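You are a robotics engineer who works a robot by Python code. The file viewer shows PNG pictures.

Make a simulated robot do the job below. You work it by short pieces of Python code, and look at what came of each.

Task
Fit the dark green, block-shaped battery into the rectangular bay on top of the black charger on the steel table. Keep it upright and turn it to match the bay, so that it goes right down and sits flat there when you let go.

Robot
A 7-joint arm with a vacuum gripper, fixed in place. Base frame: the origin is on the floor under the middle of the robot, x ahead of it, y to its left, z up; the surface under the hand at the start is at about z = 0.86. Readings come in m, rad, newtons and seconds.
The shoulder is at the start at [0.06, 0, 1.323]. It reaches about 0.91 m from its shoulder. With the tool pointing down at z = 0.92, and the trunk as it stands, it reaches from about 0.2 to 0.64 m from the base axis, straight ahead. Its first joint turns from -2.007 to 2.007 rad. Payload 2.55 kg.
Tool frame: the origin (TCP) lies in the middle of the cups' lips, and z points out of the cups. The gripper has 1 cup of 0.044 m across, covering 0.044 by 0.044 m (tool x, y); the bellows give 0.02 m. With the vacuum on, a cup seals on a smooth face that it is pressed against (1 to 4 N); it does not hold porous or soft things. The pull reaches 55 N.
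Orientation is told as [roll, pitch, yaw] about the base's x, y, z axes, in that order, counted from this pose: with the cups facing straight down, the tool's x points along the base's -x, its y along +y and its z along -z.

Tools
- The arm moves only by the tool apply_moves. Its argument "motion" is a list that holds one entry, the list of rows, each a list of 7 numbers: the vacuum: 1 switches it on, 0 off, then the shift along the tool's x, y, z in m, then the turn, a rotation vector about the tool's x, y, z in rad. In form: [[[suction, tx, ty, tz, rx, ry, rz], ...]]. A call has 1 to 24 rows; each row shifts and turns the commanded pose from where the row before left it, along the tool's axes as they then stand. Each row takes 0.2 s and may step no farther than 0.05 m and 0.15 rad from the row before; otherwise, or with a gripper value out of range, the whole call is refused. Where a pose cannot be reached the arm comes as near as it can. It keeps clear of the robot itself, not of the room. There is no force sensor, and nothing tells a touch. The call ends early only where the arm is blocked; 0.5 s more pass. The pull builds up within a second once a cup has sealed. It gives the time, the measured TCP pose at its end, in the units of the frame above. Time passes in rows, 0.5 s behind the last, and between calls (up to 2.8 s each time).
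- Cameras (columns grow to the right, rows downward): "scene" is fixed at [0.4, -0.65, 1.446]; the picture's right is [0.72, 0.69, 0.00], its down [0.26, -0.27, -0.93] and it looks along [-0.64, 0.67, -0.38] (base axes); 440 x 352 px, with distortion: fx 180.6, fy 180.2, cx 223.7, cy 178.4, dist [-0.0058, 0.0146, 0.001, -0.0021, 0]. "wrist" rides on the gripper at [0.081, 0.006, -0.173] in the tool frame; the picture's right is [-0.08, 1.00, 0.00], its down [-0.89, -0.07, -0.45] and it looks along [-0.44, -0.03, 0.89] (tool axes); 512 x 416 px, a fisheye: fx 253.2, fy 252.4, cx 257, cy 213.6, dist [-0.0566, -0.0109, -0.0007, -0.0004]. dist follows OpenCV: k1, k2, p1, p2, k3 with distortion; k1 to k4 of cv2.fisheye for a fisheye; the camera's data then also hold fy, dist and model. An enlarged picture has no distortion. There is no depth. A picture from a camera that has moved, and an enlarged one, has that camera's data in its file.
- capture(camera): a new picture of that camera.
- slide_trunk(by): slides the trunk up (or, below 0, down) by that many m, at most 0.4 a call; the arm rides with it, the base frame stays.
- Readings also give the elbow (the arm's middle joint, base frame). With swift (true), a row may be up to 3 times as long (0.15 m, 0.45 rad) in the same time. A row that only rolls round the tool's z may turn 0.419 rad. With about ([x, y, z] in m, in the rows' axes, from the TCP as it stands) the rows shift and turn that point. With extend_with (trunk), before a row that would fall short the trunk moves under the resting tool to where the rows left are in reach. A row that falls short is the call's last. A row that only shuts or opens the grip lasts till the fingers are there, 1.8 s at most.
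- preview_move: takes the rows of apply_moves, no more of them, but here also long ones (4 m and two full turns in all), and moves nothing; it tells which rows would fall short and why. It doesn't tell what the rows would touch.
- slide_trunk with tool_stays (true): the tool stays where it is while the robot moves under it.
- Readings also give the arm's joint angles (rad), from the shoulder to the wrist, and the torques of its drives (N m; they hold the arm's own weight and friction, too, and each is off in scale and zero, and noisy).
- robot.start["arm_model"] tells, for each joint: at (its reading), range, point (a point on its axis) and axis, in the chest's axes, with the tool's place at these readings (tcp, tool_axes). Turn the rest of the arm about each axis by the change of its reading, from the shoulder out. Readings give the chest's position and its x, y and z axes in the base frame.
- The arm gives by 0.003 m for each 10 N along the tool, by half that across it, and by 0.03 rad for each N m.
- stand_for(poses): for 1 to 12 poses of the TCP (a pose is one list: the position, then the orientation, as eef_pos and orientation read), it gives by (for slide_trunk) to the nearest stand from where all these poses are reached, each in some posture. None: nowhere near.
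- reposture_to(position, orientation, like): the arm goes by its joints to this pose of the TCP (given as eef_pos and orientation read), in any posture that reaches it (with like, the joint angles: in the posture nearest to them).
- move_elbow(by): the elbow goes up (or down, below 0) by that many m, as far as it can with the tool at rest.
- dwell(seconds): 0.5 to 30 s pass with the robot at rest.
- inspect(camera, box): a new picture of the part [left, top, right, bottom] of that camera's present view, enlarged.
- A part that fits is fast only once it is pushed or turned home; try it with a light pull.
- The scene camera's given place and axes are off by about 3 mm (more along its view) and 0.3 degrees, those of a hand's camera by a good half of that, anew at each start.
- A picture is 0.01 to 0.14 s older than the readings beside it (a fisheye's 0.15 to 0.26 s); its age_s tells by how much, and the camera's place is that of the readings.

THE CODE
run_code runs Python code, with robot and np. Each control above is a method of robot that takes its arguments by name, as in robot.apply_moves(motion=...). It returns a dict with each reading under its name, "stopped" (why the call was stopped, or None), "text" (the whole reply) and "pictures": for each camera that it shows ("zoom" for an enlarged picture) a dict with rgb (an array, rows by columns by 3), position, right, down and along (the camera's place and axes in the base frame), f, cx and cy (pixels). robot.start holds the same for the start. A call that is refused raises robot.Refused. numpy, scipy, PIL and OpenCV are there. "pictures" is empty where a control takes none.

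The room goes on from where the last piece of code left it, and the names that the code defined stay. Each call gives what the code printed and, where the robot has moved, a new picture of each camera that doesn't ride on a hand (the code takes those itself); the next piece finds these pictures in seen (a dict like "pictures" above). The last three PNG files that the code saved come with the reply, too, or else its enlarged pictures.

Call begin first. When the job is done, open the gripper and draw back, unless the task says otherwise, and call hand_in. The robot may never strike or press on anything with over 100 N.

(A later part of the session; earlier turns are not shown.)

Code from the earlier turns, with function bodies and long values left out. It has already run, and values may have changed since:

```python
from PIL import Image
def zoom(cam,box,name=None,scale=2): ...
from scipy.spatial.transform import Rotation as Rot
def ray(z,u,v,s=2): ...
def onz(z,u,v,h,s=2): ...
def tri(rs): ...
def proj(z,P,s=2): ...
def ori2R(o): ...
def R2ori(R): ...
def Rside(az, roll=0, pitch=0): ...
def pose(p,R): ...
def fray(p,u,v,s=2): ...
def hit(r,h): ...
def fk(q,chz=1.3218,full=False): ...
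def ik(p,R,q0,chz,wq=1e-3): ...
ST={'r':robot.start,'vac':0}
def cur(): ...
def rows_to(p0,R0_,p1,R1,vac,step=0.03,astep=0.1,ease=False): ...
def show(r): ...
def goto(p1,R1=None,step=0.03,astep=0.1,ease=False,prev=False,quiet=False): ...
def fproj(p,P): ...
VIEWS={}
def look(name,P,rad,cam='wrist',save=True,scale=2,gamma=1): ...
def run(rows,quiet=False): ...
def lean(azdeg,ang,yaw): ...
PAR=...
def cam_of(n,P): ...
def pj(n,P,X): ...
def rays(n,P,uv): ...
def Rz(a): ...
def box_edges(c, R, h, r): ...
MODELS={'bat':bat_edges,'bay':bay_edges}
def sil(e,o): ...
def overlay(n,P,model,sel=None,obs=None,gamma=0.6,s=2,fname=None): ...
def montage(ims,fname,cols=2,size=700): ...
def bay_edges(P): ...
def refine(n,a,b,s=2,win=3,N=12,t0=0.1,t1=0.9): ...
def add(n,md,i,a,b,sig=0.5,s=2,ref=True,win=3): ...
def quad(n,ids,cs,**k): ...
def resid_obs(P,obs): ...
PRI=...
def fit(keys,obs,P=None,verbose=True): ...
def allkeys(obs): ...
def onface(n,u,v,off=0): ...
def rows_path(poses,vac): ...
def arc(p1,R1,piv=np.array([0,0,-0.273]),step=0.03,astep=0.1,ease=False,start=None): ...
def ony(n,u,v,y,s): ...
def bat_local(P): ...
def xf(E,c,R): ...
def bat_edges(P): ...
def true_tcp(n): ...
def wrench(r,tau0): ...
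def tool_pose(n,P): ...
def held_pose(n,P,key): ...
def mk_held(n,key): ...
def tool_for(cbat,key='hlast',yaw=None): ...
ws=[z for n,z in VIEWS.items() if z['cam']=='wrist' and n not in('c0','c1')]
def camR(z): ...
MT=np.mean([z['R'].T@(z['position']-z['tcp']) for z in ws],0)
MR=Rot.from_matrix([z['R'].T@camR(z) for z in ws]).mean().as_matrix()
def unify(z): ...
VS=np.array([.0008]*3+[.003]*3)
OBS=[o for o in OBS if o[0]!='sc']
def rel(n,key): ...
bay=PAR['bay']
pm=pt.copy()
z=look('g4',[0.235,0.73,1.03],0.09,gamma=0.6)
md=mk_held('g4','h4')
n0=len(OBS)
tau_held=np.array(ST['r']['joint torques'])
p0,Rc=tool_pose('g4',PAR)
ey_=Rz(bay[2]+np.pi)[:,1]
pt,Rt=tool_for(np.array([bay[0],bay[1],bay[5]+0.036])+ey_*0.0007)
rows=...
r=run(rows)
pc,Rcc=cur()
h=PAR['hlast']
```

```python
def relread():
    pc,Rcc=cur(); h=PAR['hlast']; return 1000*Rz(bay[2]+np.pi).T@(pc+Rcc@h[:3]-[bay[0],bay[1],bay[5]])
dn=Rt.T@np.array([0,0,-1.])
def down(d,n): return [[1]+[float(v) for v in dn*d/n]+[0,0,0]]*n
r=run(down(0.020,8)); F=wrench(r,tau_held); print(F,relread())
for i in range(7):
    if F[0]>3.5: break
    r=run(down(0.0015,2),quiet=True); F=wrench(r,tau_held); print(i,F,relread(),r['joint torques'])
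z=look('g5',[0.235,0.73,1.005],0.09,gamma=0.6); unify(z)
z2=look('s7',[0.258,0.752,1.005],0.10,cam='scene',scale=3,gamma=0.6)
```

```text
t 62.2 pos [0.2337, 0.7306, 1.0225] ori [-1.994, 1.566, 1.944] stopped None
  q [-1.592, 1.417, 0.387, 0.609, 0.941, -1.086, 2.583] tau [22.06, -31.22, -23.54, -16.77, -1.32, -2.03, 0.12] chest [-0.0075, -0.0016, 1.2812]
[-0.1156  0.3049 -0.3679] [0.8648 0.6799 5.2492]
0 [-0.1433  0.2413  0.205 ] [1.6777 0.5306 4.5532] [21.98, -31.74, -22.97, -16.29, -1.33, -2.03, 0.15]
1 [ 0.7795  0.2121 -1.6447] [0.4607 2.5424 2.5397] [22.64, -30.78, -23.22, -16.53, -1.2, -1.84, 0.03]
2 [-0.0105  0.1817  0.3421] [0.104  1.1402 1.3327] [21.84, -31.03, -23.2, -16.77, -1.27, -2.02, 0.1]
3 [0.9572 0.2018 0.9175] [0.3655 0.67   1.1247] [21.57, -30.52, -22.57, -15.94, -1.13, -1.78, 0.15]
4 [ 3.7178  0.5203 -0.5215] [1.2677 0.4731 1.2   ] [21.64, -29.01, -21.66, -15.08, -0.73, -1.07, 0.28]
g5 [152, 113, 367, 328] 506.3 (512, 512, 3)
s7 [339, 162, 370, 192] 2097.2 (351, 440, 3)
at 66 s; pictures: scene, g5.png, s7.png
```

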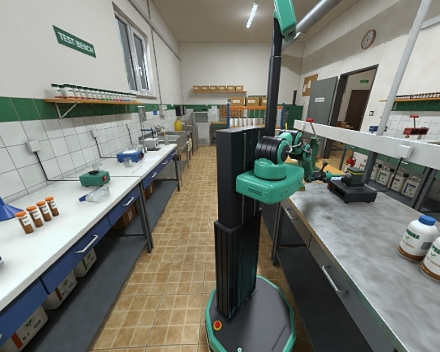

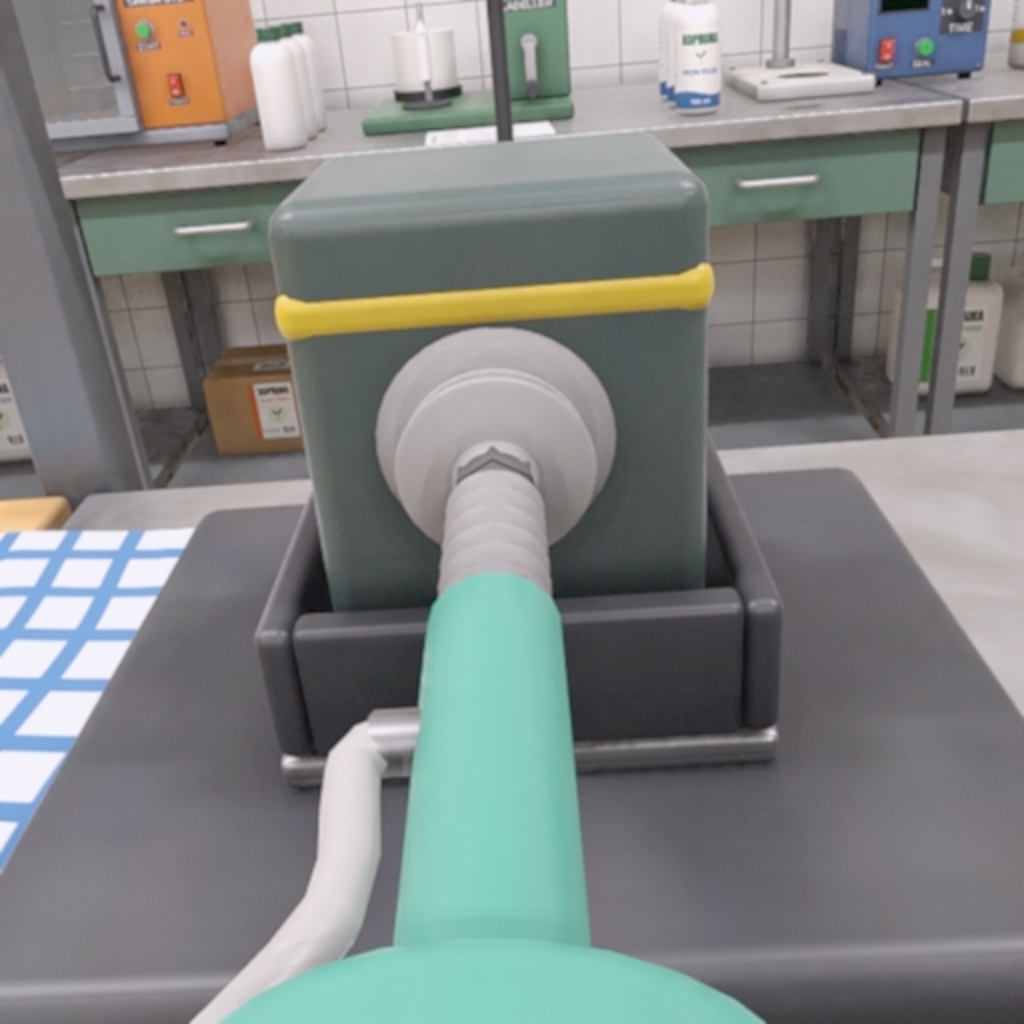

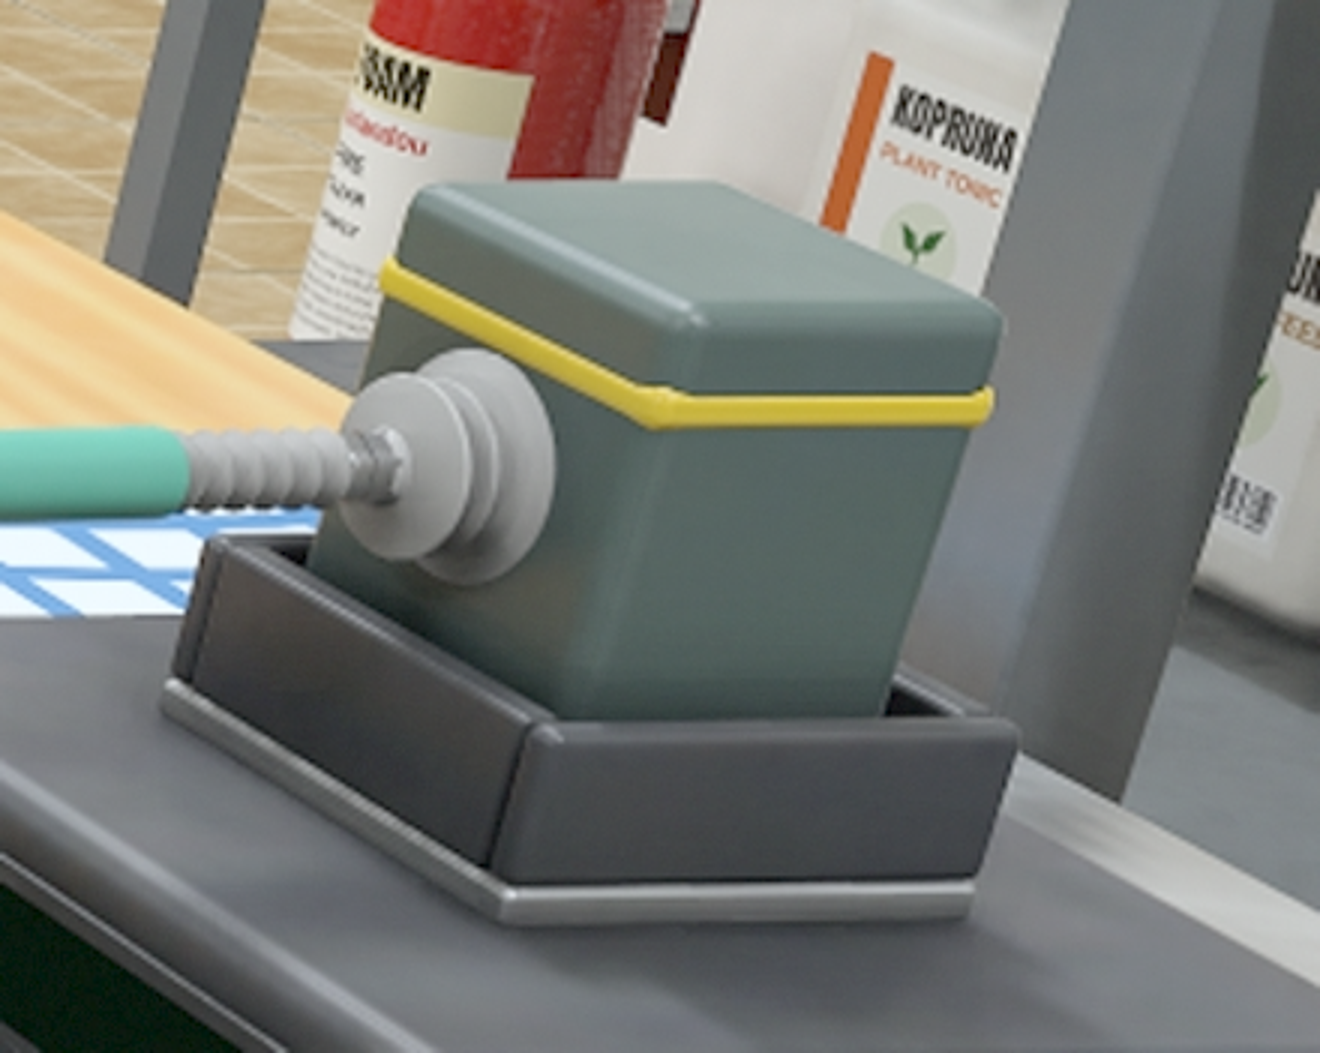

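```python
ch_before=robot.inspect(camera='scene',box=[322,160,382,208])['pictures']['zoom']
r=run([[1,0,0,-0.001,0,0,0]]*2); print(wrench(r,tau_held),relread())
ST['vac']=0
r=run([[0,0,0,-0.003,0,0,0],[0,0,0,-0.005,0,0,0],[0,0,0,-0.008,0,0,0],[0,0.001,0,-0.010,0,0,0],[0,0.002,0,-0.012,0,0,0],[0,0.002,0,-0.012,0,0,0],[0,0,0,0,0,0,0],[0,0,0,0,0,0,0]])
print(r['text'])
z=look('g6',[0.245,0.74,1.005],0.09,gamma=0.6); unify(z)
z2=look('s8',[0.258,0.752,1.005],0.10,cam='scene',scale=3,gamma=0.6)
ch_after=robot.inspect(camera='scene',box=[322,160,382,208])['pictures']['zoom']
d=np.abs(ch_after['rgb'].astype(int)-ch_before['rgb'].astype(int)).mean(2)
montage([Image.fromarray(ch_after['rgb']),Image.fromarray(np.clip(d*5,0,255).astype(np.uint8)).convert('RGB')],'a.png',2,440)
```

```text
t 66.3 pos [0.2312, 0.7293, 1.0182] ori [2.833, 1.558, 0.484] stopped None
  q [-1.597, 1.457, 0.37, 0.583, 0.948, -1.096, 2.567] tau [21.94, -28.81, -20.69, -14.23, -0.31, -0.7, 0.2] chest [-0.0077, -0.0019, 1.2812]
[ 5.3433  0.1652 -1.3186] [1.074  2.7184 1.293 ]
t 69.0 pos [0.1951, 0.694, 1.0203] ori [1.966, 1.565, -0.385] stopped None
  q [-1.681, 1.232, 0.545, 0.778, 0.976, -1.218, 2.665] tau [0.09, -16.67, -9.47, -5.56, -0.38, -0.68, 0.04] chest [-0.0015, 0.0046, 1.2814]
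time_s: 69.0
eef_pos: [0.1951, 0.694, 1.0203]
orientation: [1.966, 1.565, -0.385]
joint angles: [-1.681, 1.232, 0.545, 0.778, 0.976, -1.218, 2.665]
joint torques: [0.09, -16.67, -9.47, -5.56, -0.38, -0.68, 0.04]
elbow: [0.0295, 0.2919, 1.265]
joints allow a turn about the tool's z of: [0.349, -5.585]
trunk travel left (down, up): [-0.834, 0.156]
chest position: [-0.0015, 0.0046, 1.2814]
chest axes: [[1.0, 0.0, 0.0009], [0.0, 1.0, -0.0034], [-0.0009, 0.0034, 1.0]]
g6 [175, 110, 343, 278] 683.7 (512, 512, 3)
s8 [339, 162, 370, 192] 2097.2 (351, 440, 3)
at 69 s; pictures: scene, g6.png, s8.png, a.png
```

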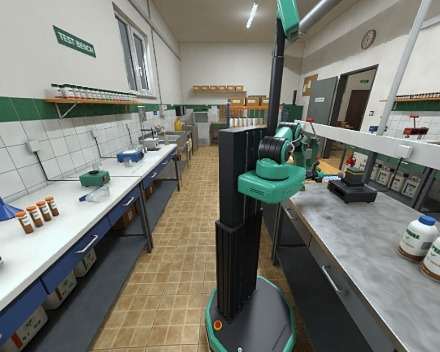

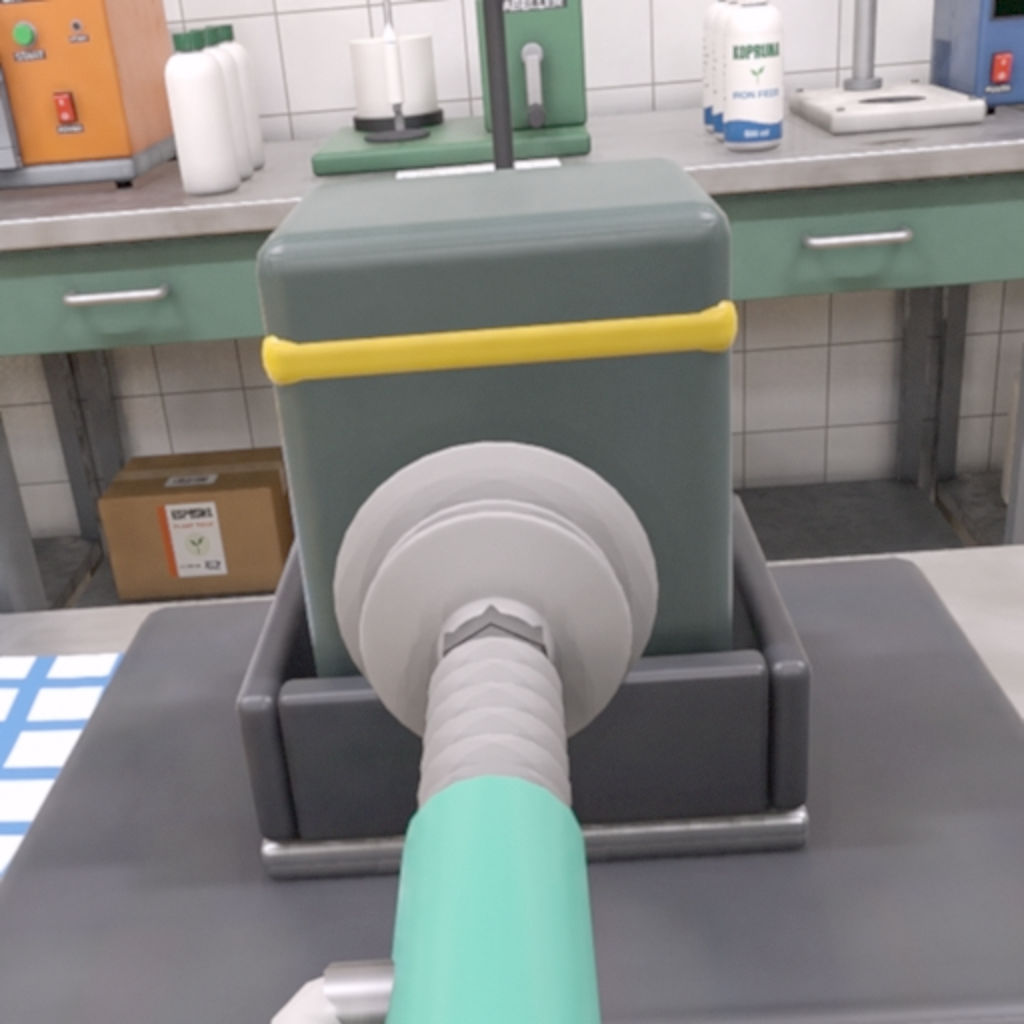

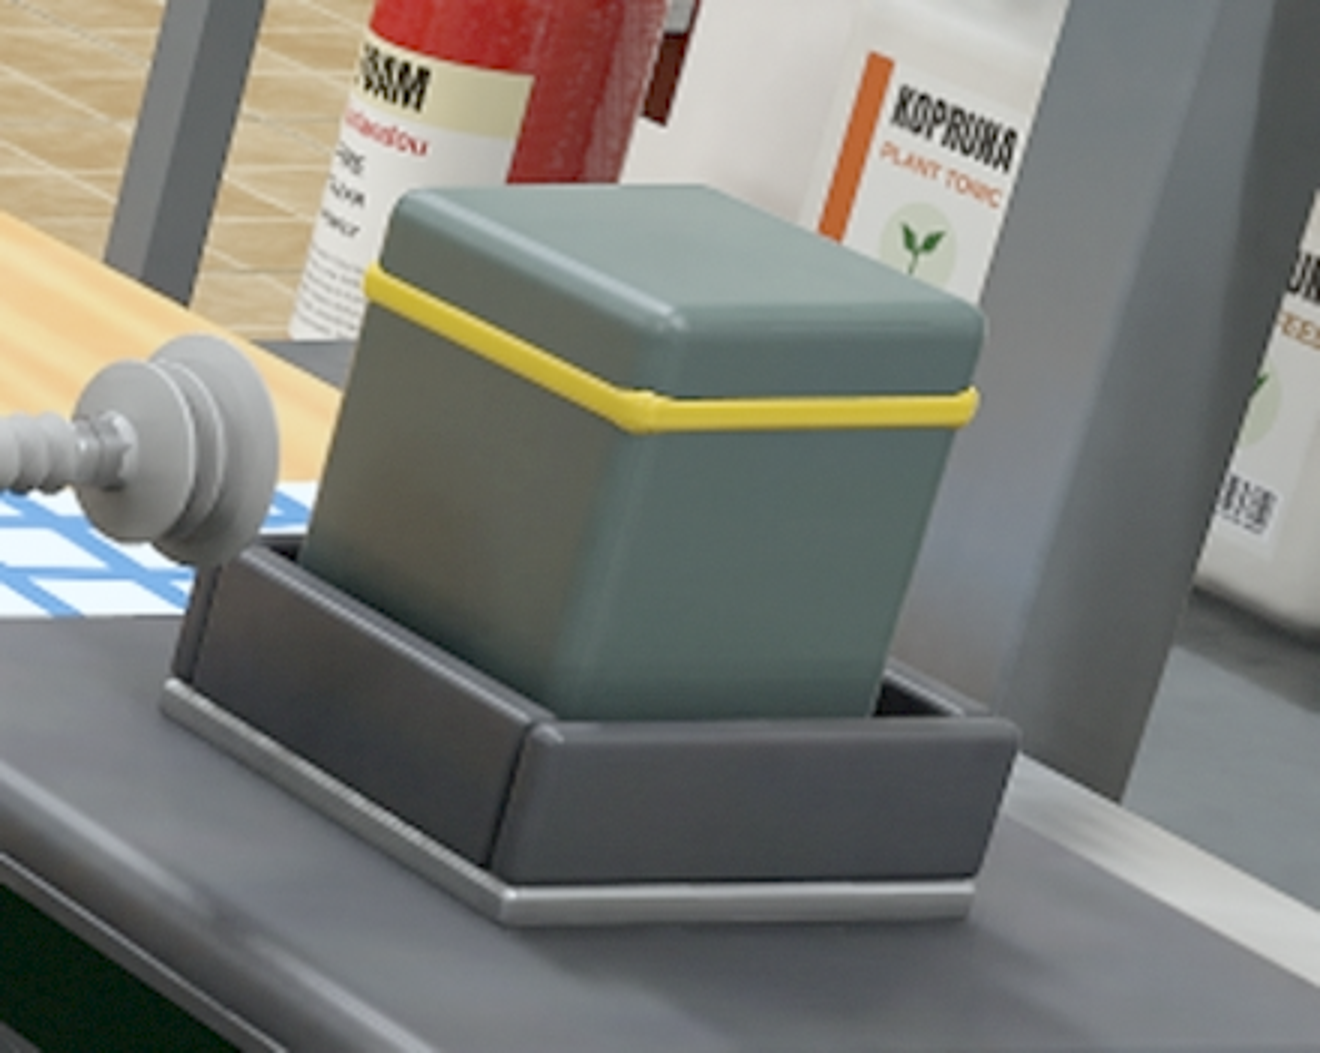

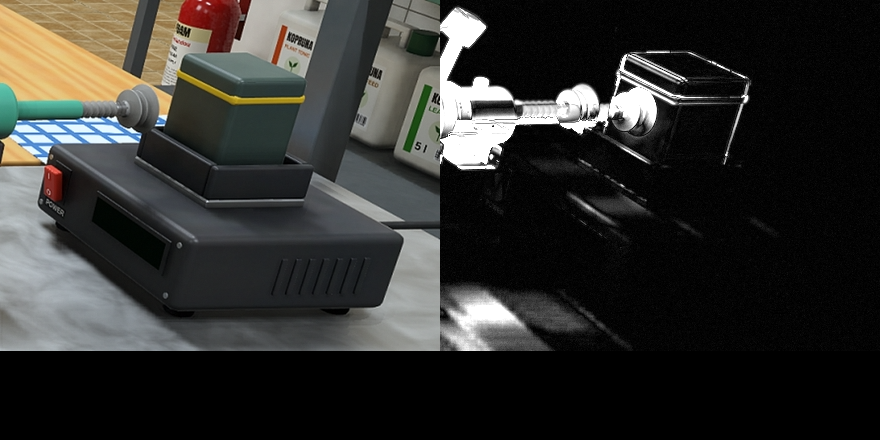

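```python
PAR['fin']=np.zeros(6);PRI['fin']=(np.zeros(6),np.array([.02]*3+[.1]*3))
def fin_edges(P):
    by=P['bay'];Ry=Rz(by[2]+np.pi);f=P['fin']
    return xf(bat_local(P),np.array([by[0],by[1],by[5]])+Ry@f[:3],Ry@Rot.from_rotvec(f[3:]).as_matrix())
MODELS['fin']=fin_edges; n0=len(OBS)
for i,a,b_ in [(1,(335,179),(650,159)),(9,(731,360),(732,480)),(11,(276,392),(297,530)),(12,(300,381),(700,350)),(13,(300,344),(700,313)),(7,(312,187),(268,238))]: add('g6','fin',i,a,b_,0.6,win=2)
for i,a,b_ in [(10,(645,657),(750,650)),(10,(292,680),(355,676)),(2,(742,502),(805,655)),(5,(295,545),(240,692))]: add('g6','bay',i,a,b_,0.8,win=2)
for i,a,b_ in [(7,(420,187),(690,184)),(1,(715,188),(965,298)),(8,(955,440),(885,660)),(11,(345,400),(318,490))]: add('s8','fin',i,a,b_,0.5,s=3,win=2)
fit(['fin','v_g6'],OBS[n0:]); print('mm',PAR['fin'][:3]*1000,'deg',np.degrees(PAR['fin'][3:]))
p_,R_=cur()
r=goto(p_+[-0.02,-0.02,0.10],R_)
r=goto([0.15,0.62,1.20],Rside(50,0,20))
z=look('f1',[0.258,0.752,1.0],0.15,gamma=0.6)
s=robot.capture(camera='scene')['pictures']['scene']['rgb']; s0=robot.start['pictures']['scene']['rgb']
d=np.abs(s.astype(int)-s0.astype(int)).mean(2)
Image.fromarray(np.hstack([s,np.repeat(np.clip(d*4,0,255).astype(np.uint8)[...,None],3,2)])).resize((1760,704),Image.BICUBIC).save('a.png')
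Image.fromarray(z['raw']['rgb']).resize((1024,832)).save('w.png')
```

```text
fin [ 0.0001  0.0023 -0.0003 -0.0087 -0.0037 -0.0008] +- [0.0004 0.0004 0.0002 0.0037 0.0039 0.0074]
v_g6 [ 0.0006 -0.0006  0.0003 -0.0015  0.0013 -0.0006] 
  big ('g6', 'fin', 1) [ 2.246  -0.7432]
  big ('g6', 'fin', 11) [ 0.7983 -2.6013]
  big ('g6', 'bay', 2) [ 1.1884 -2.0186]
  big ('g6', 'bay', 5) [-1.7529  2.1611]
cost 24.60617191232859 40
mm [ 0.0776  2.2831 -0.2719] deg [-0.5011 -0.2117 -0.0475]
t 70.2 pos [0.1777, 0.6728, 1.1194] ori [1.547, 1.564, -0.804] stopped None
  q [-1.724, 0.829, 0.661, 1.061, 1.018, -1.234, 2.648] tau [-0.02, -15.4, -9.93, -5.56, -0.37, -0.78, 0.06] chest [-0.0022, 0.0037, 1.2813]
t 72.0 pos [0.1509, 0.617, 1.2016] ori [-0.021, 1.223, -2.286] stopped None
  q [-1.744, 0.234, 0.658, 1.497, 1.283, -0.845, 2.379] tau [0.43, -11.83, -9.83, -6.26, -0.51, -0.5, 0.09] chest [-0.0018, 0.0039, 1.2771]
f1 [180, 138, 340, 298] 740.0 (512, 512, 3)
at 72 s; pictures: scene, f1.png, a.png, w.png
```

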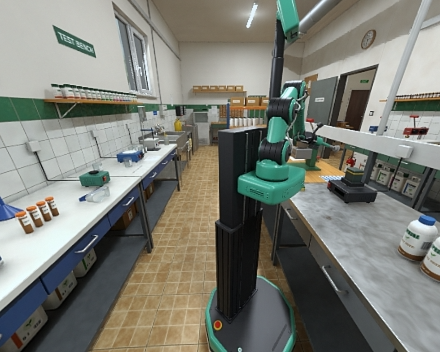

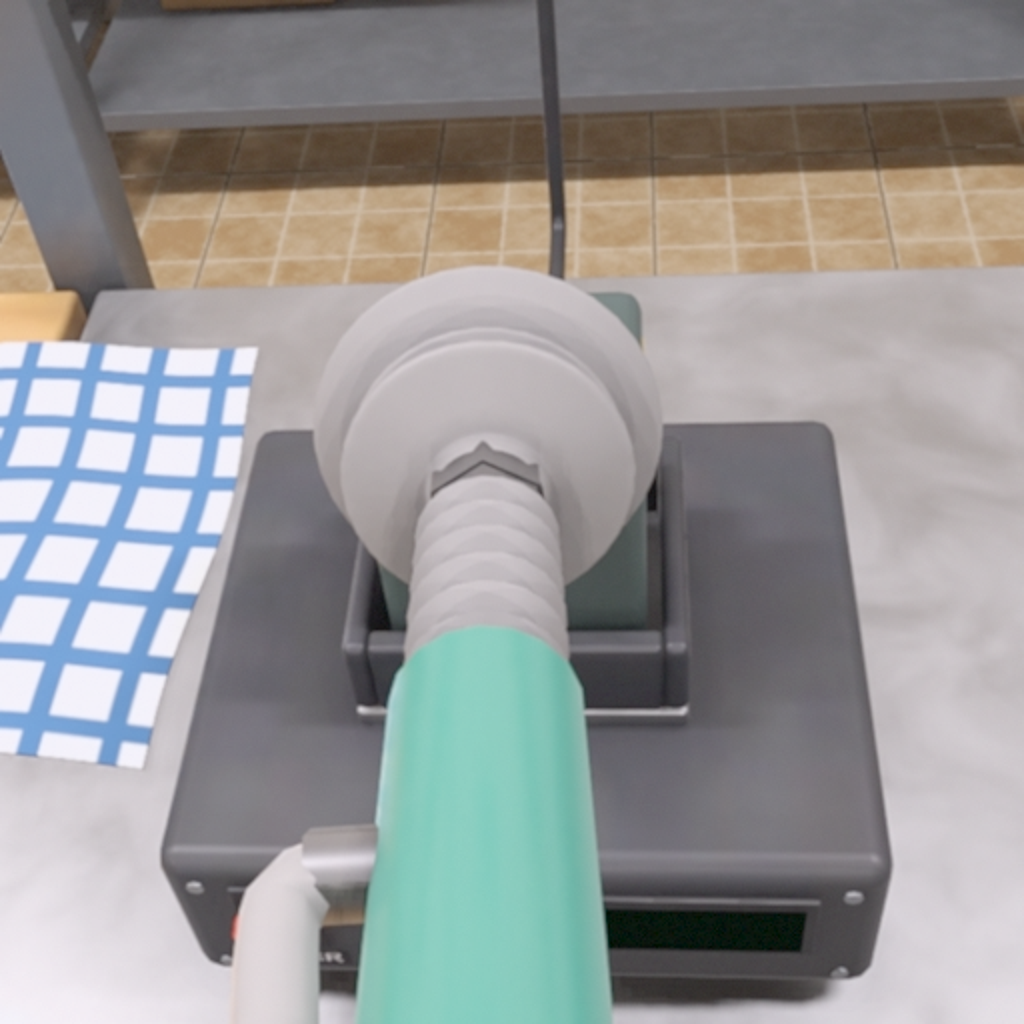

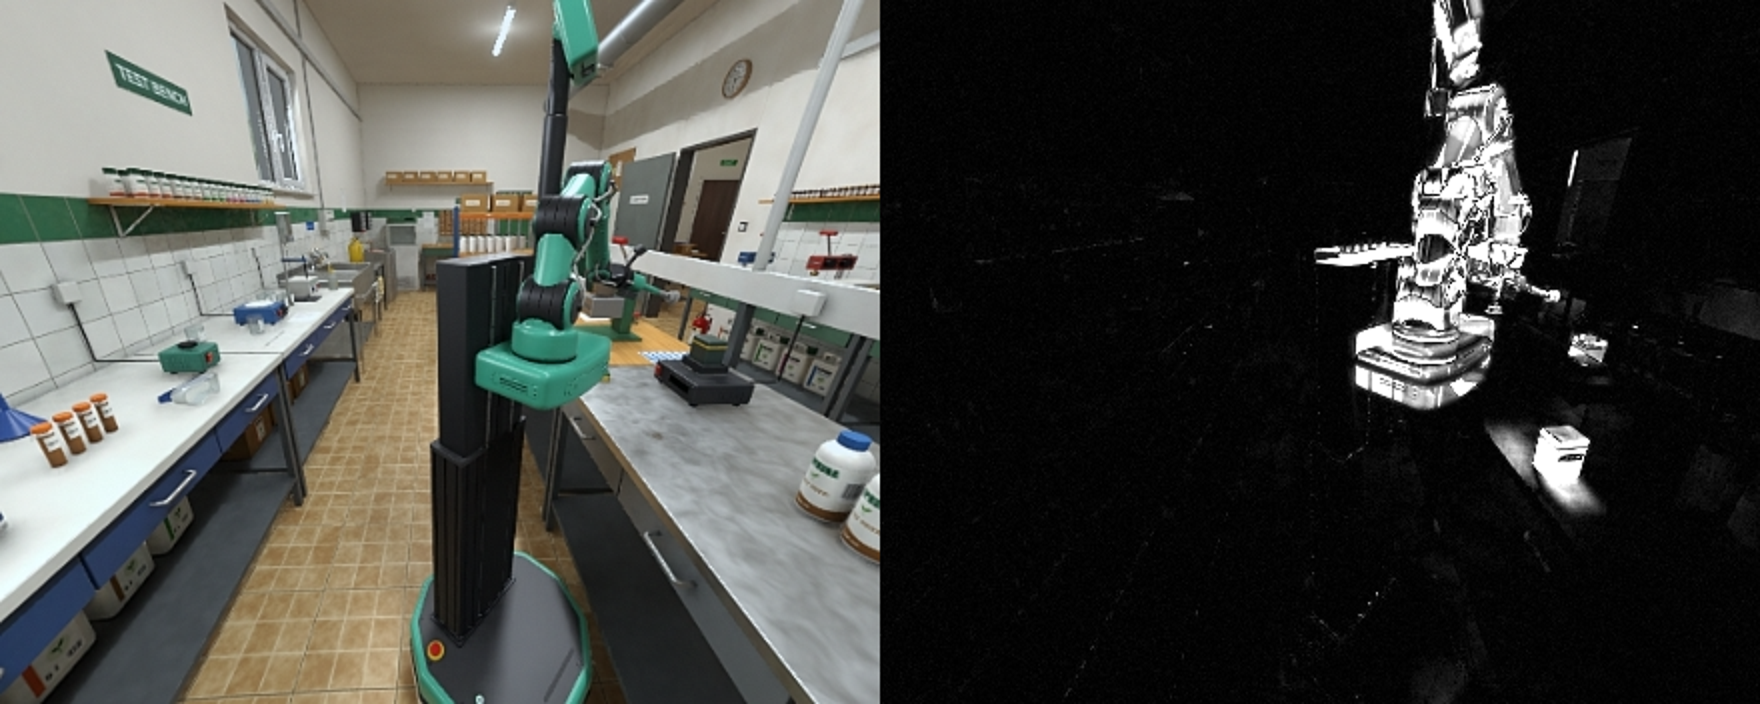

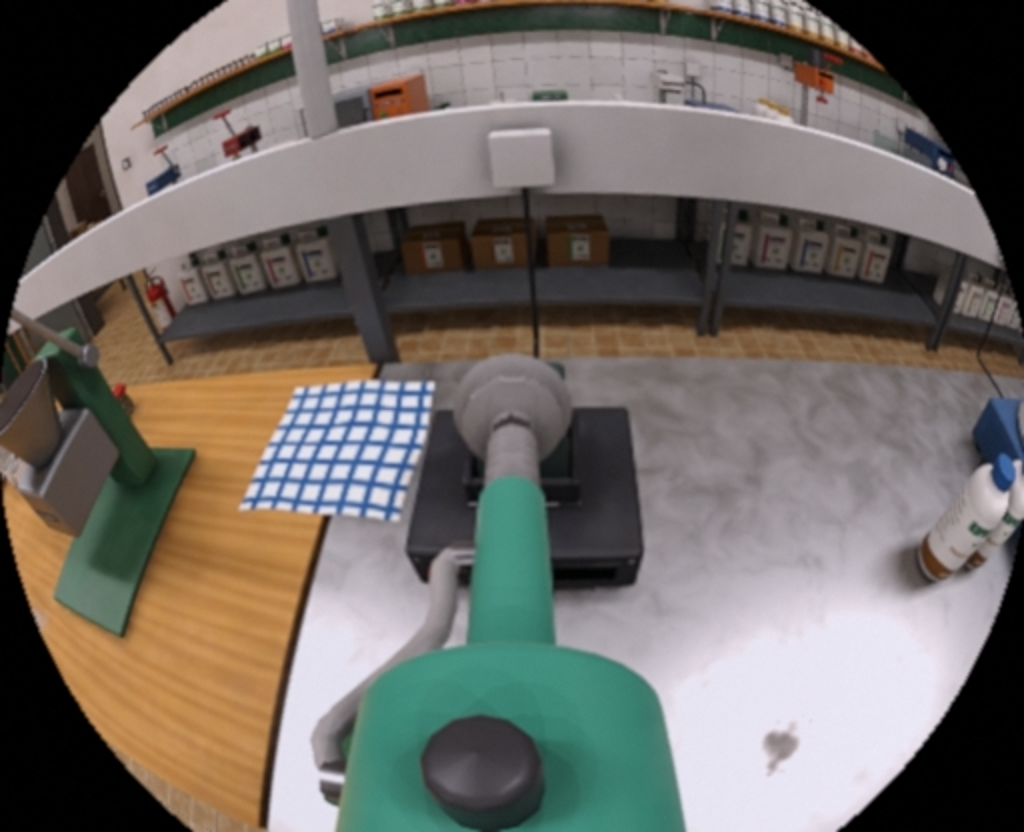

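Request:
hand_in()

```text
Handed in.
```

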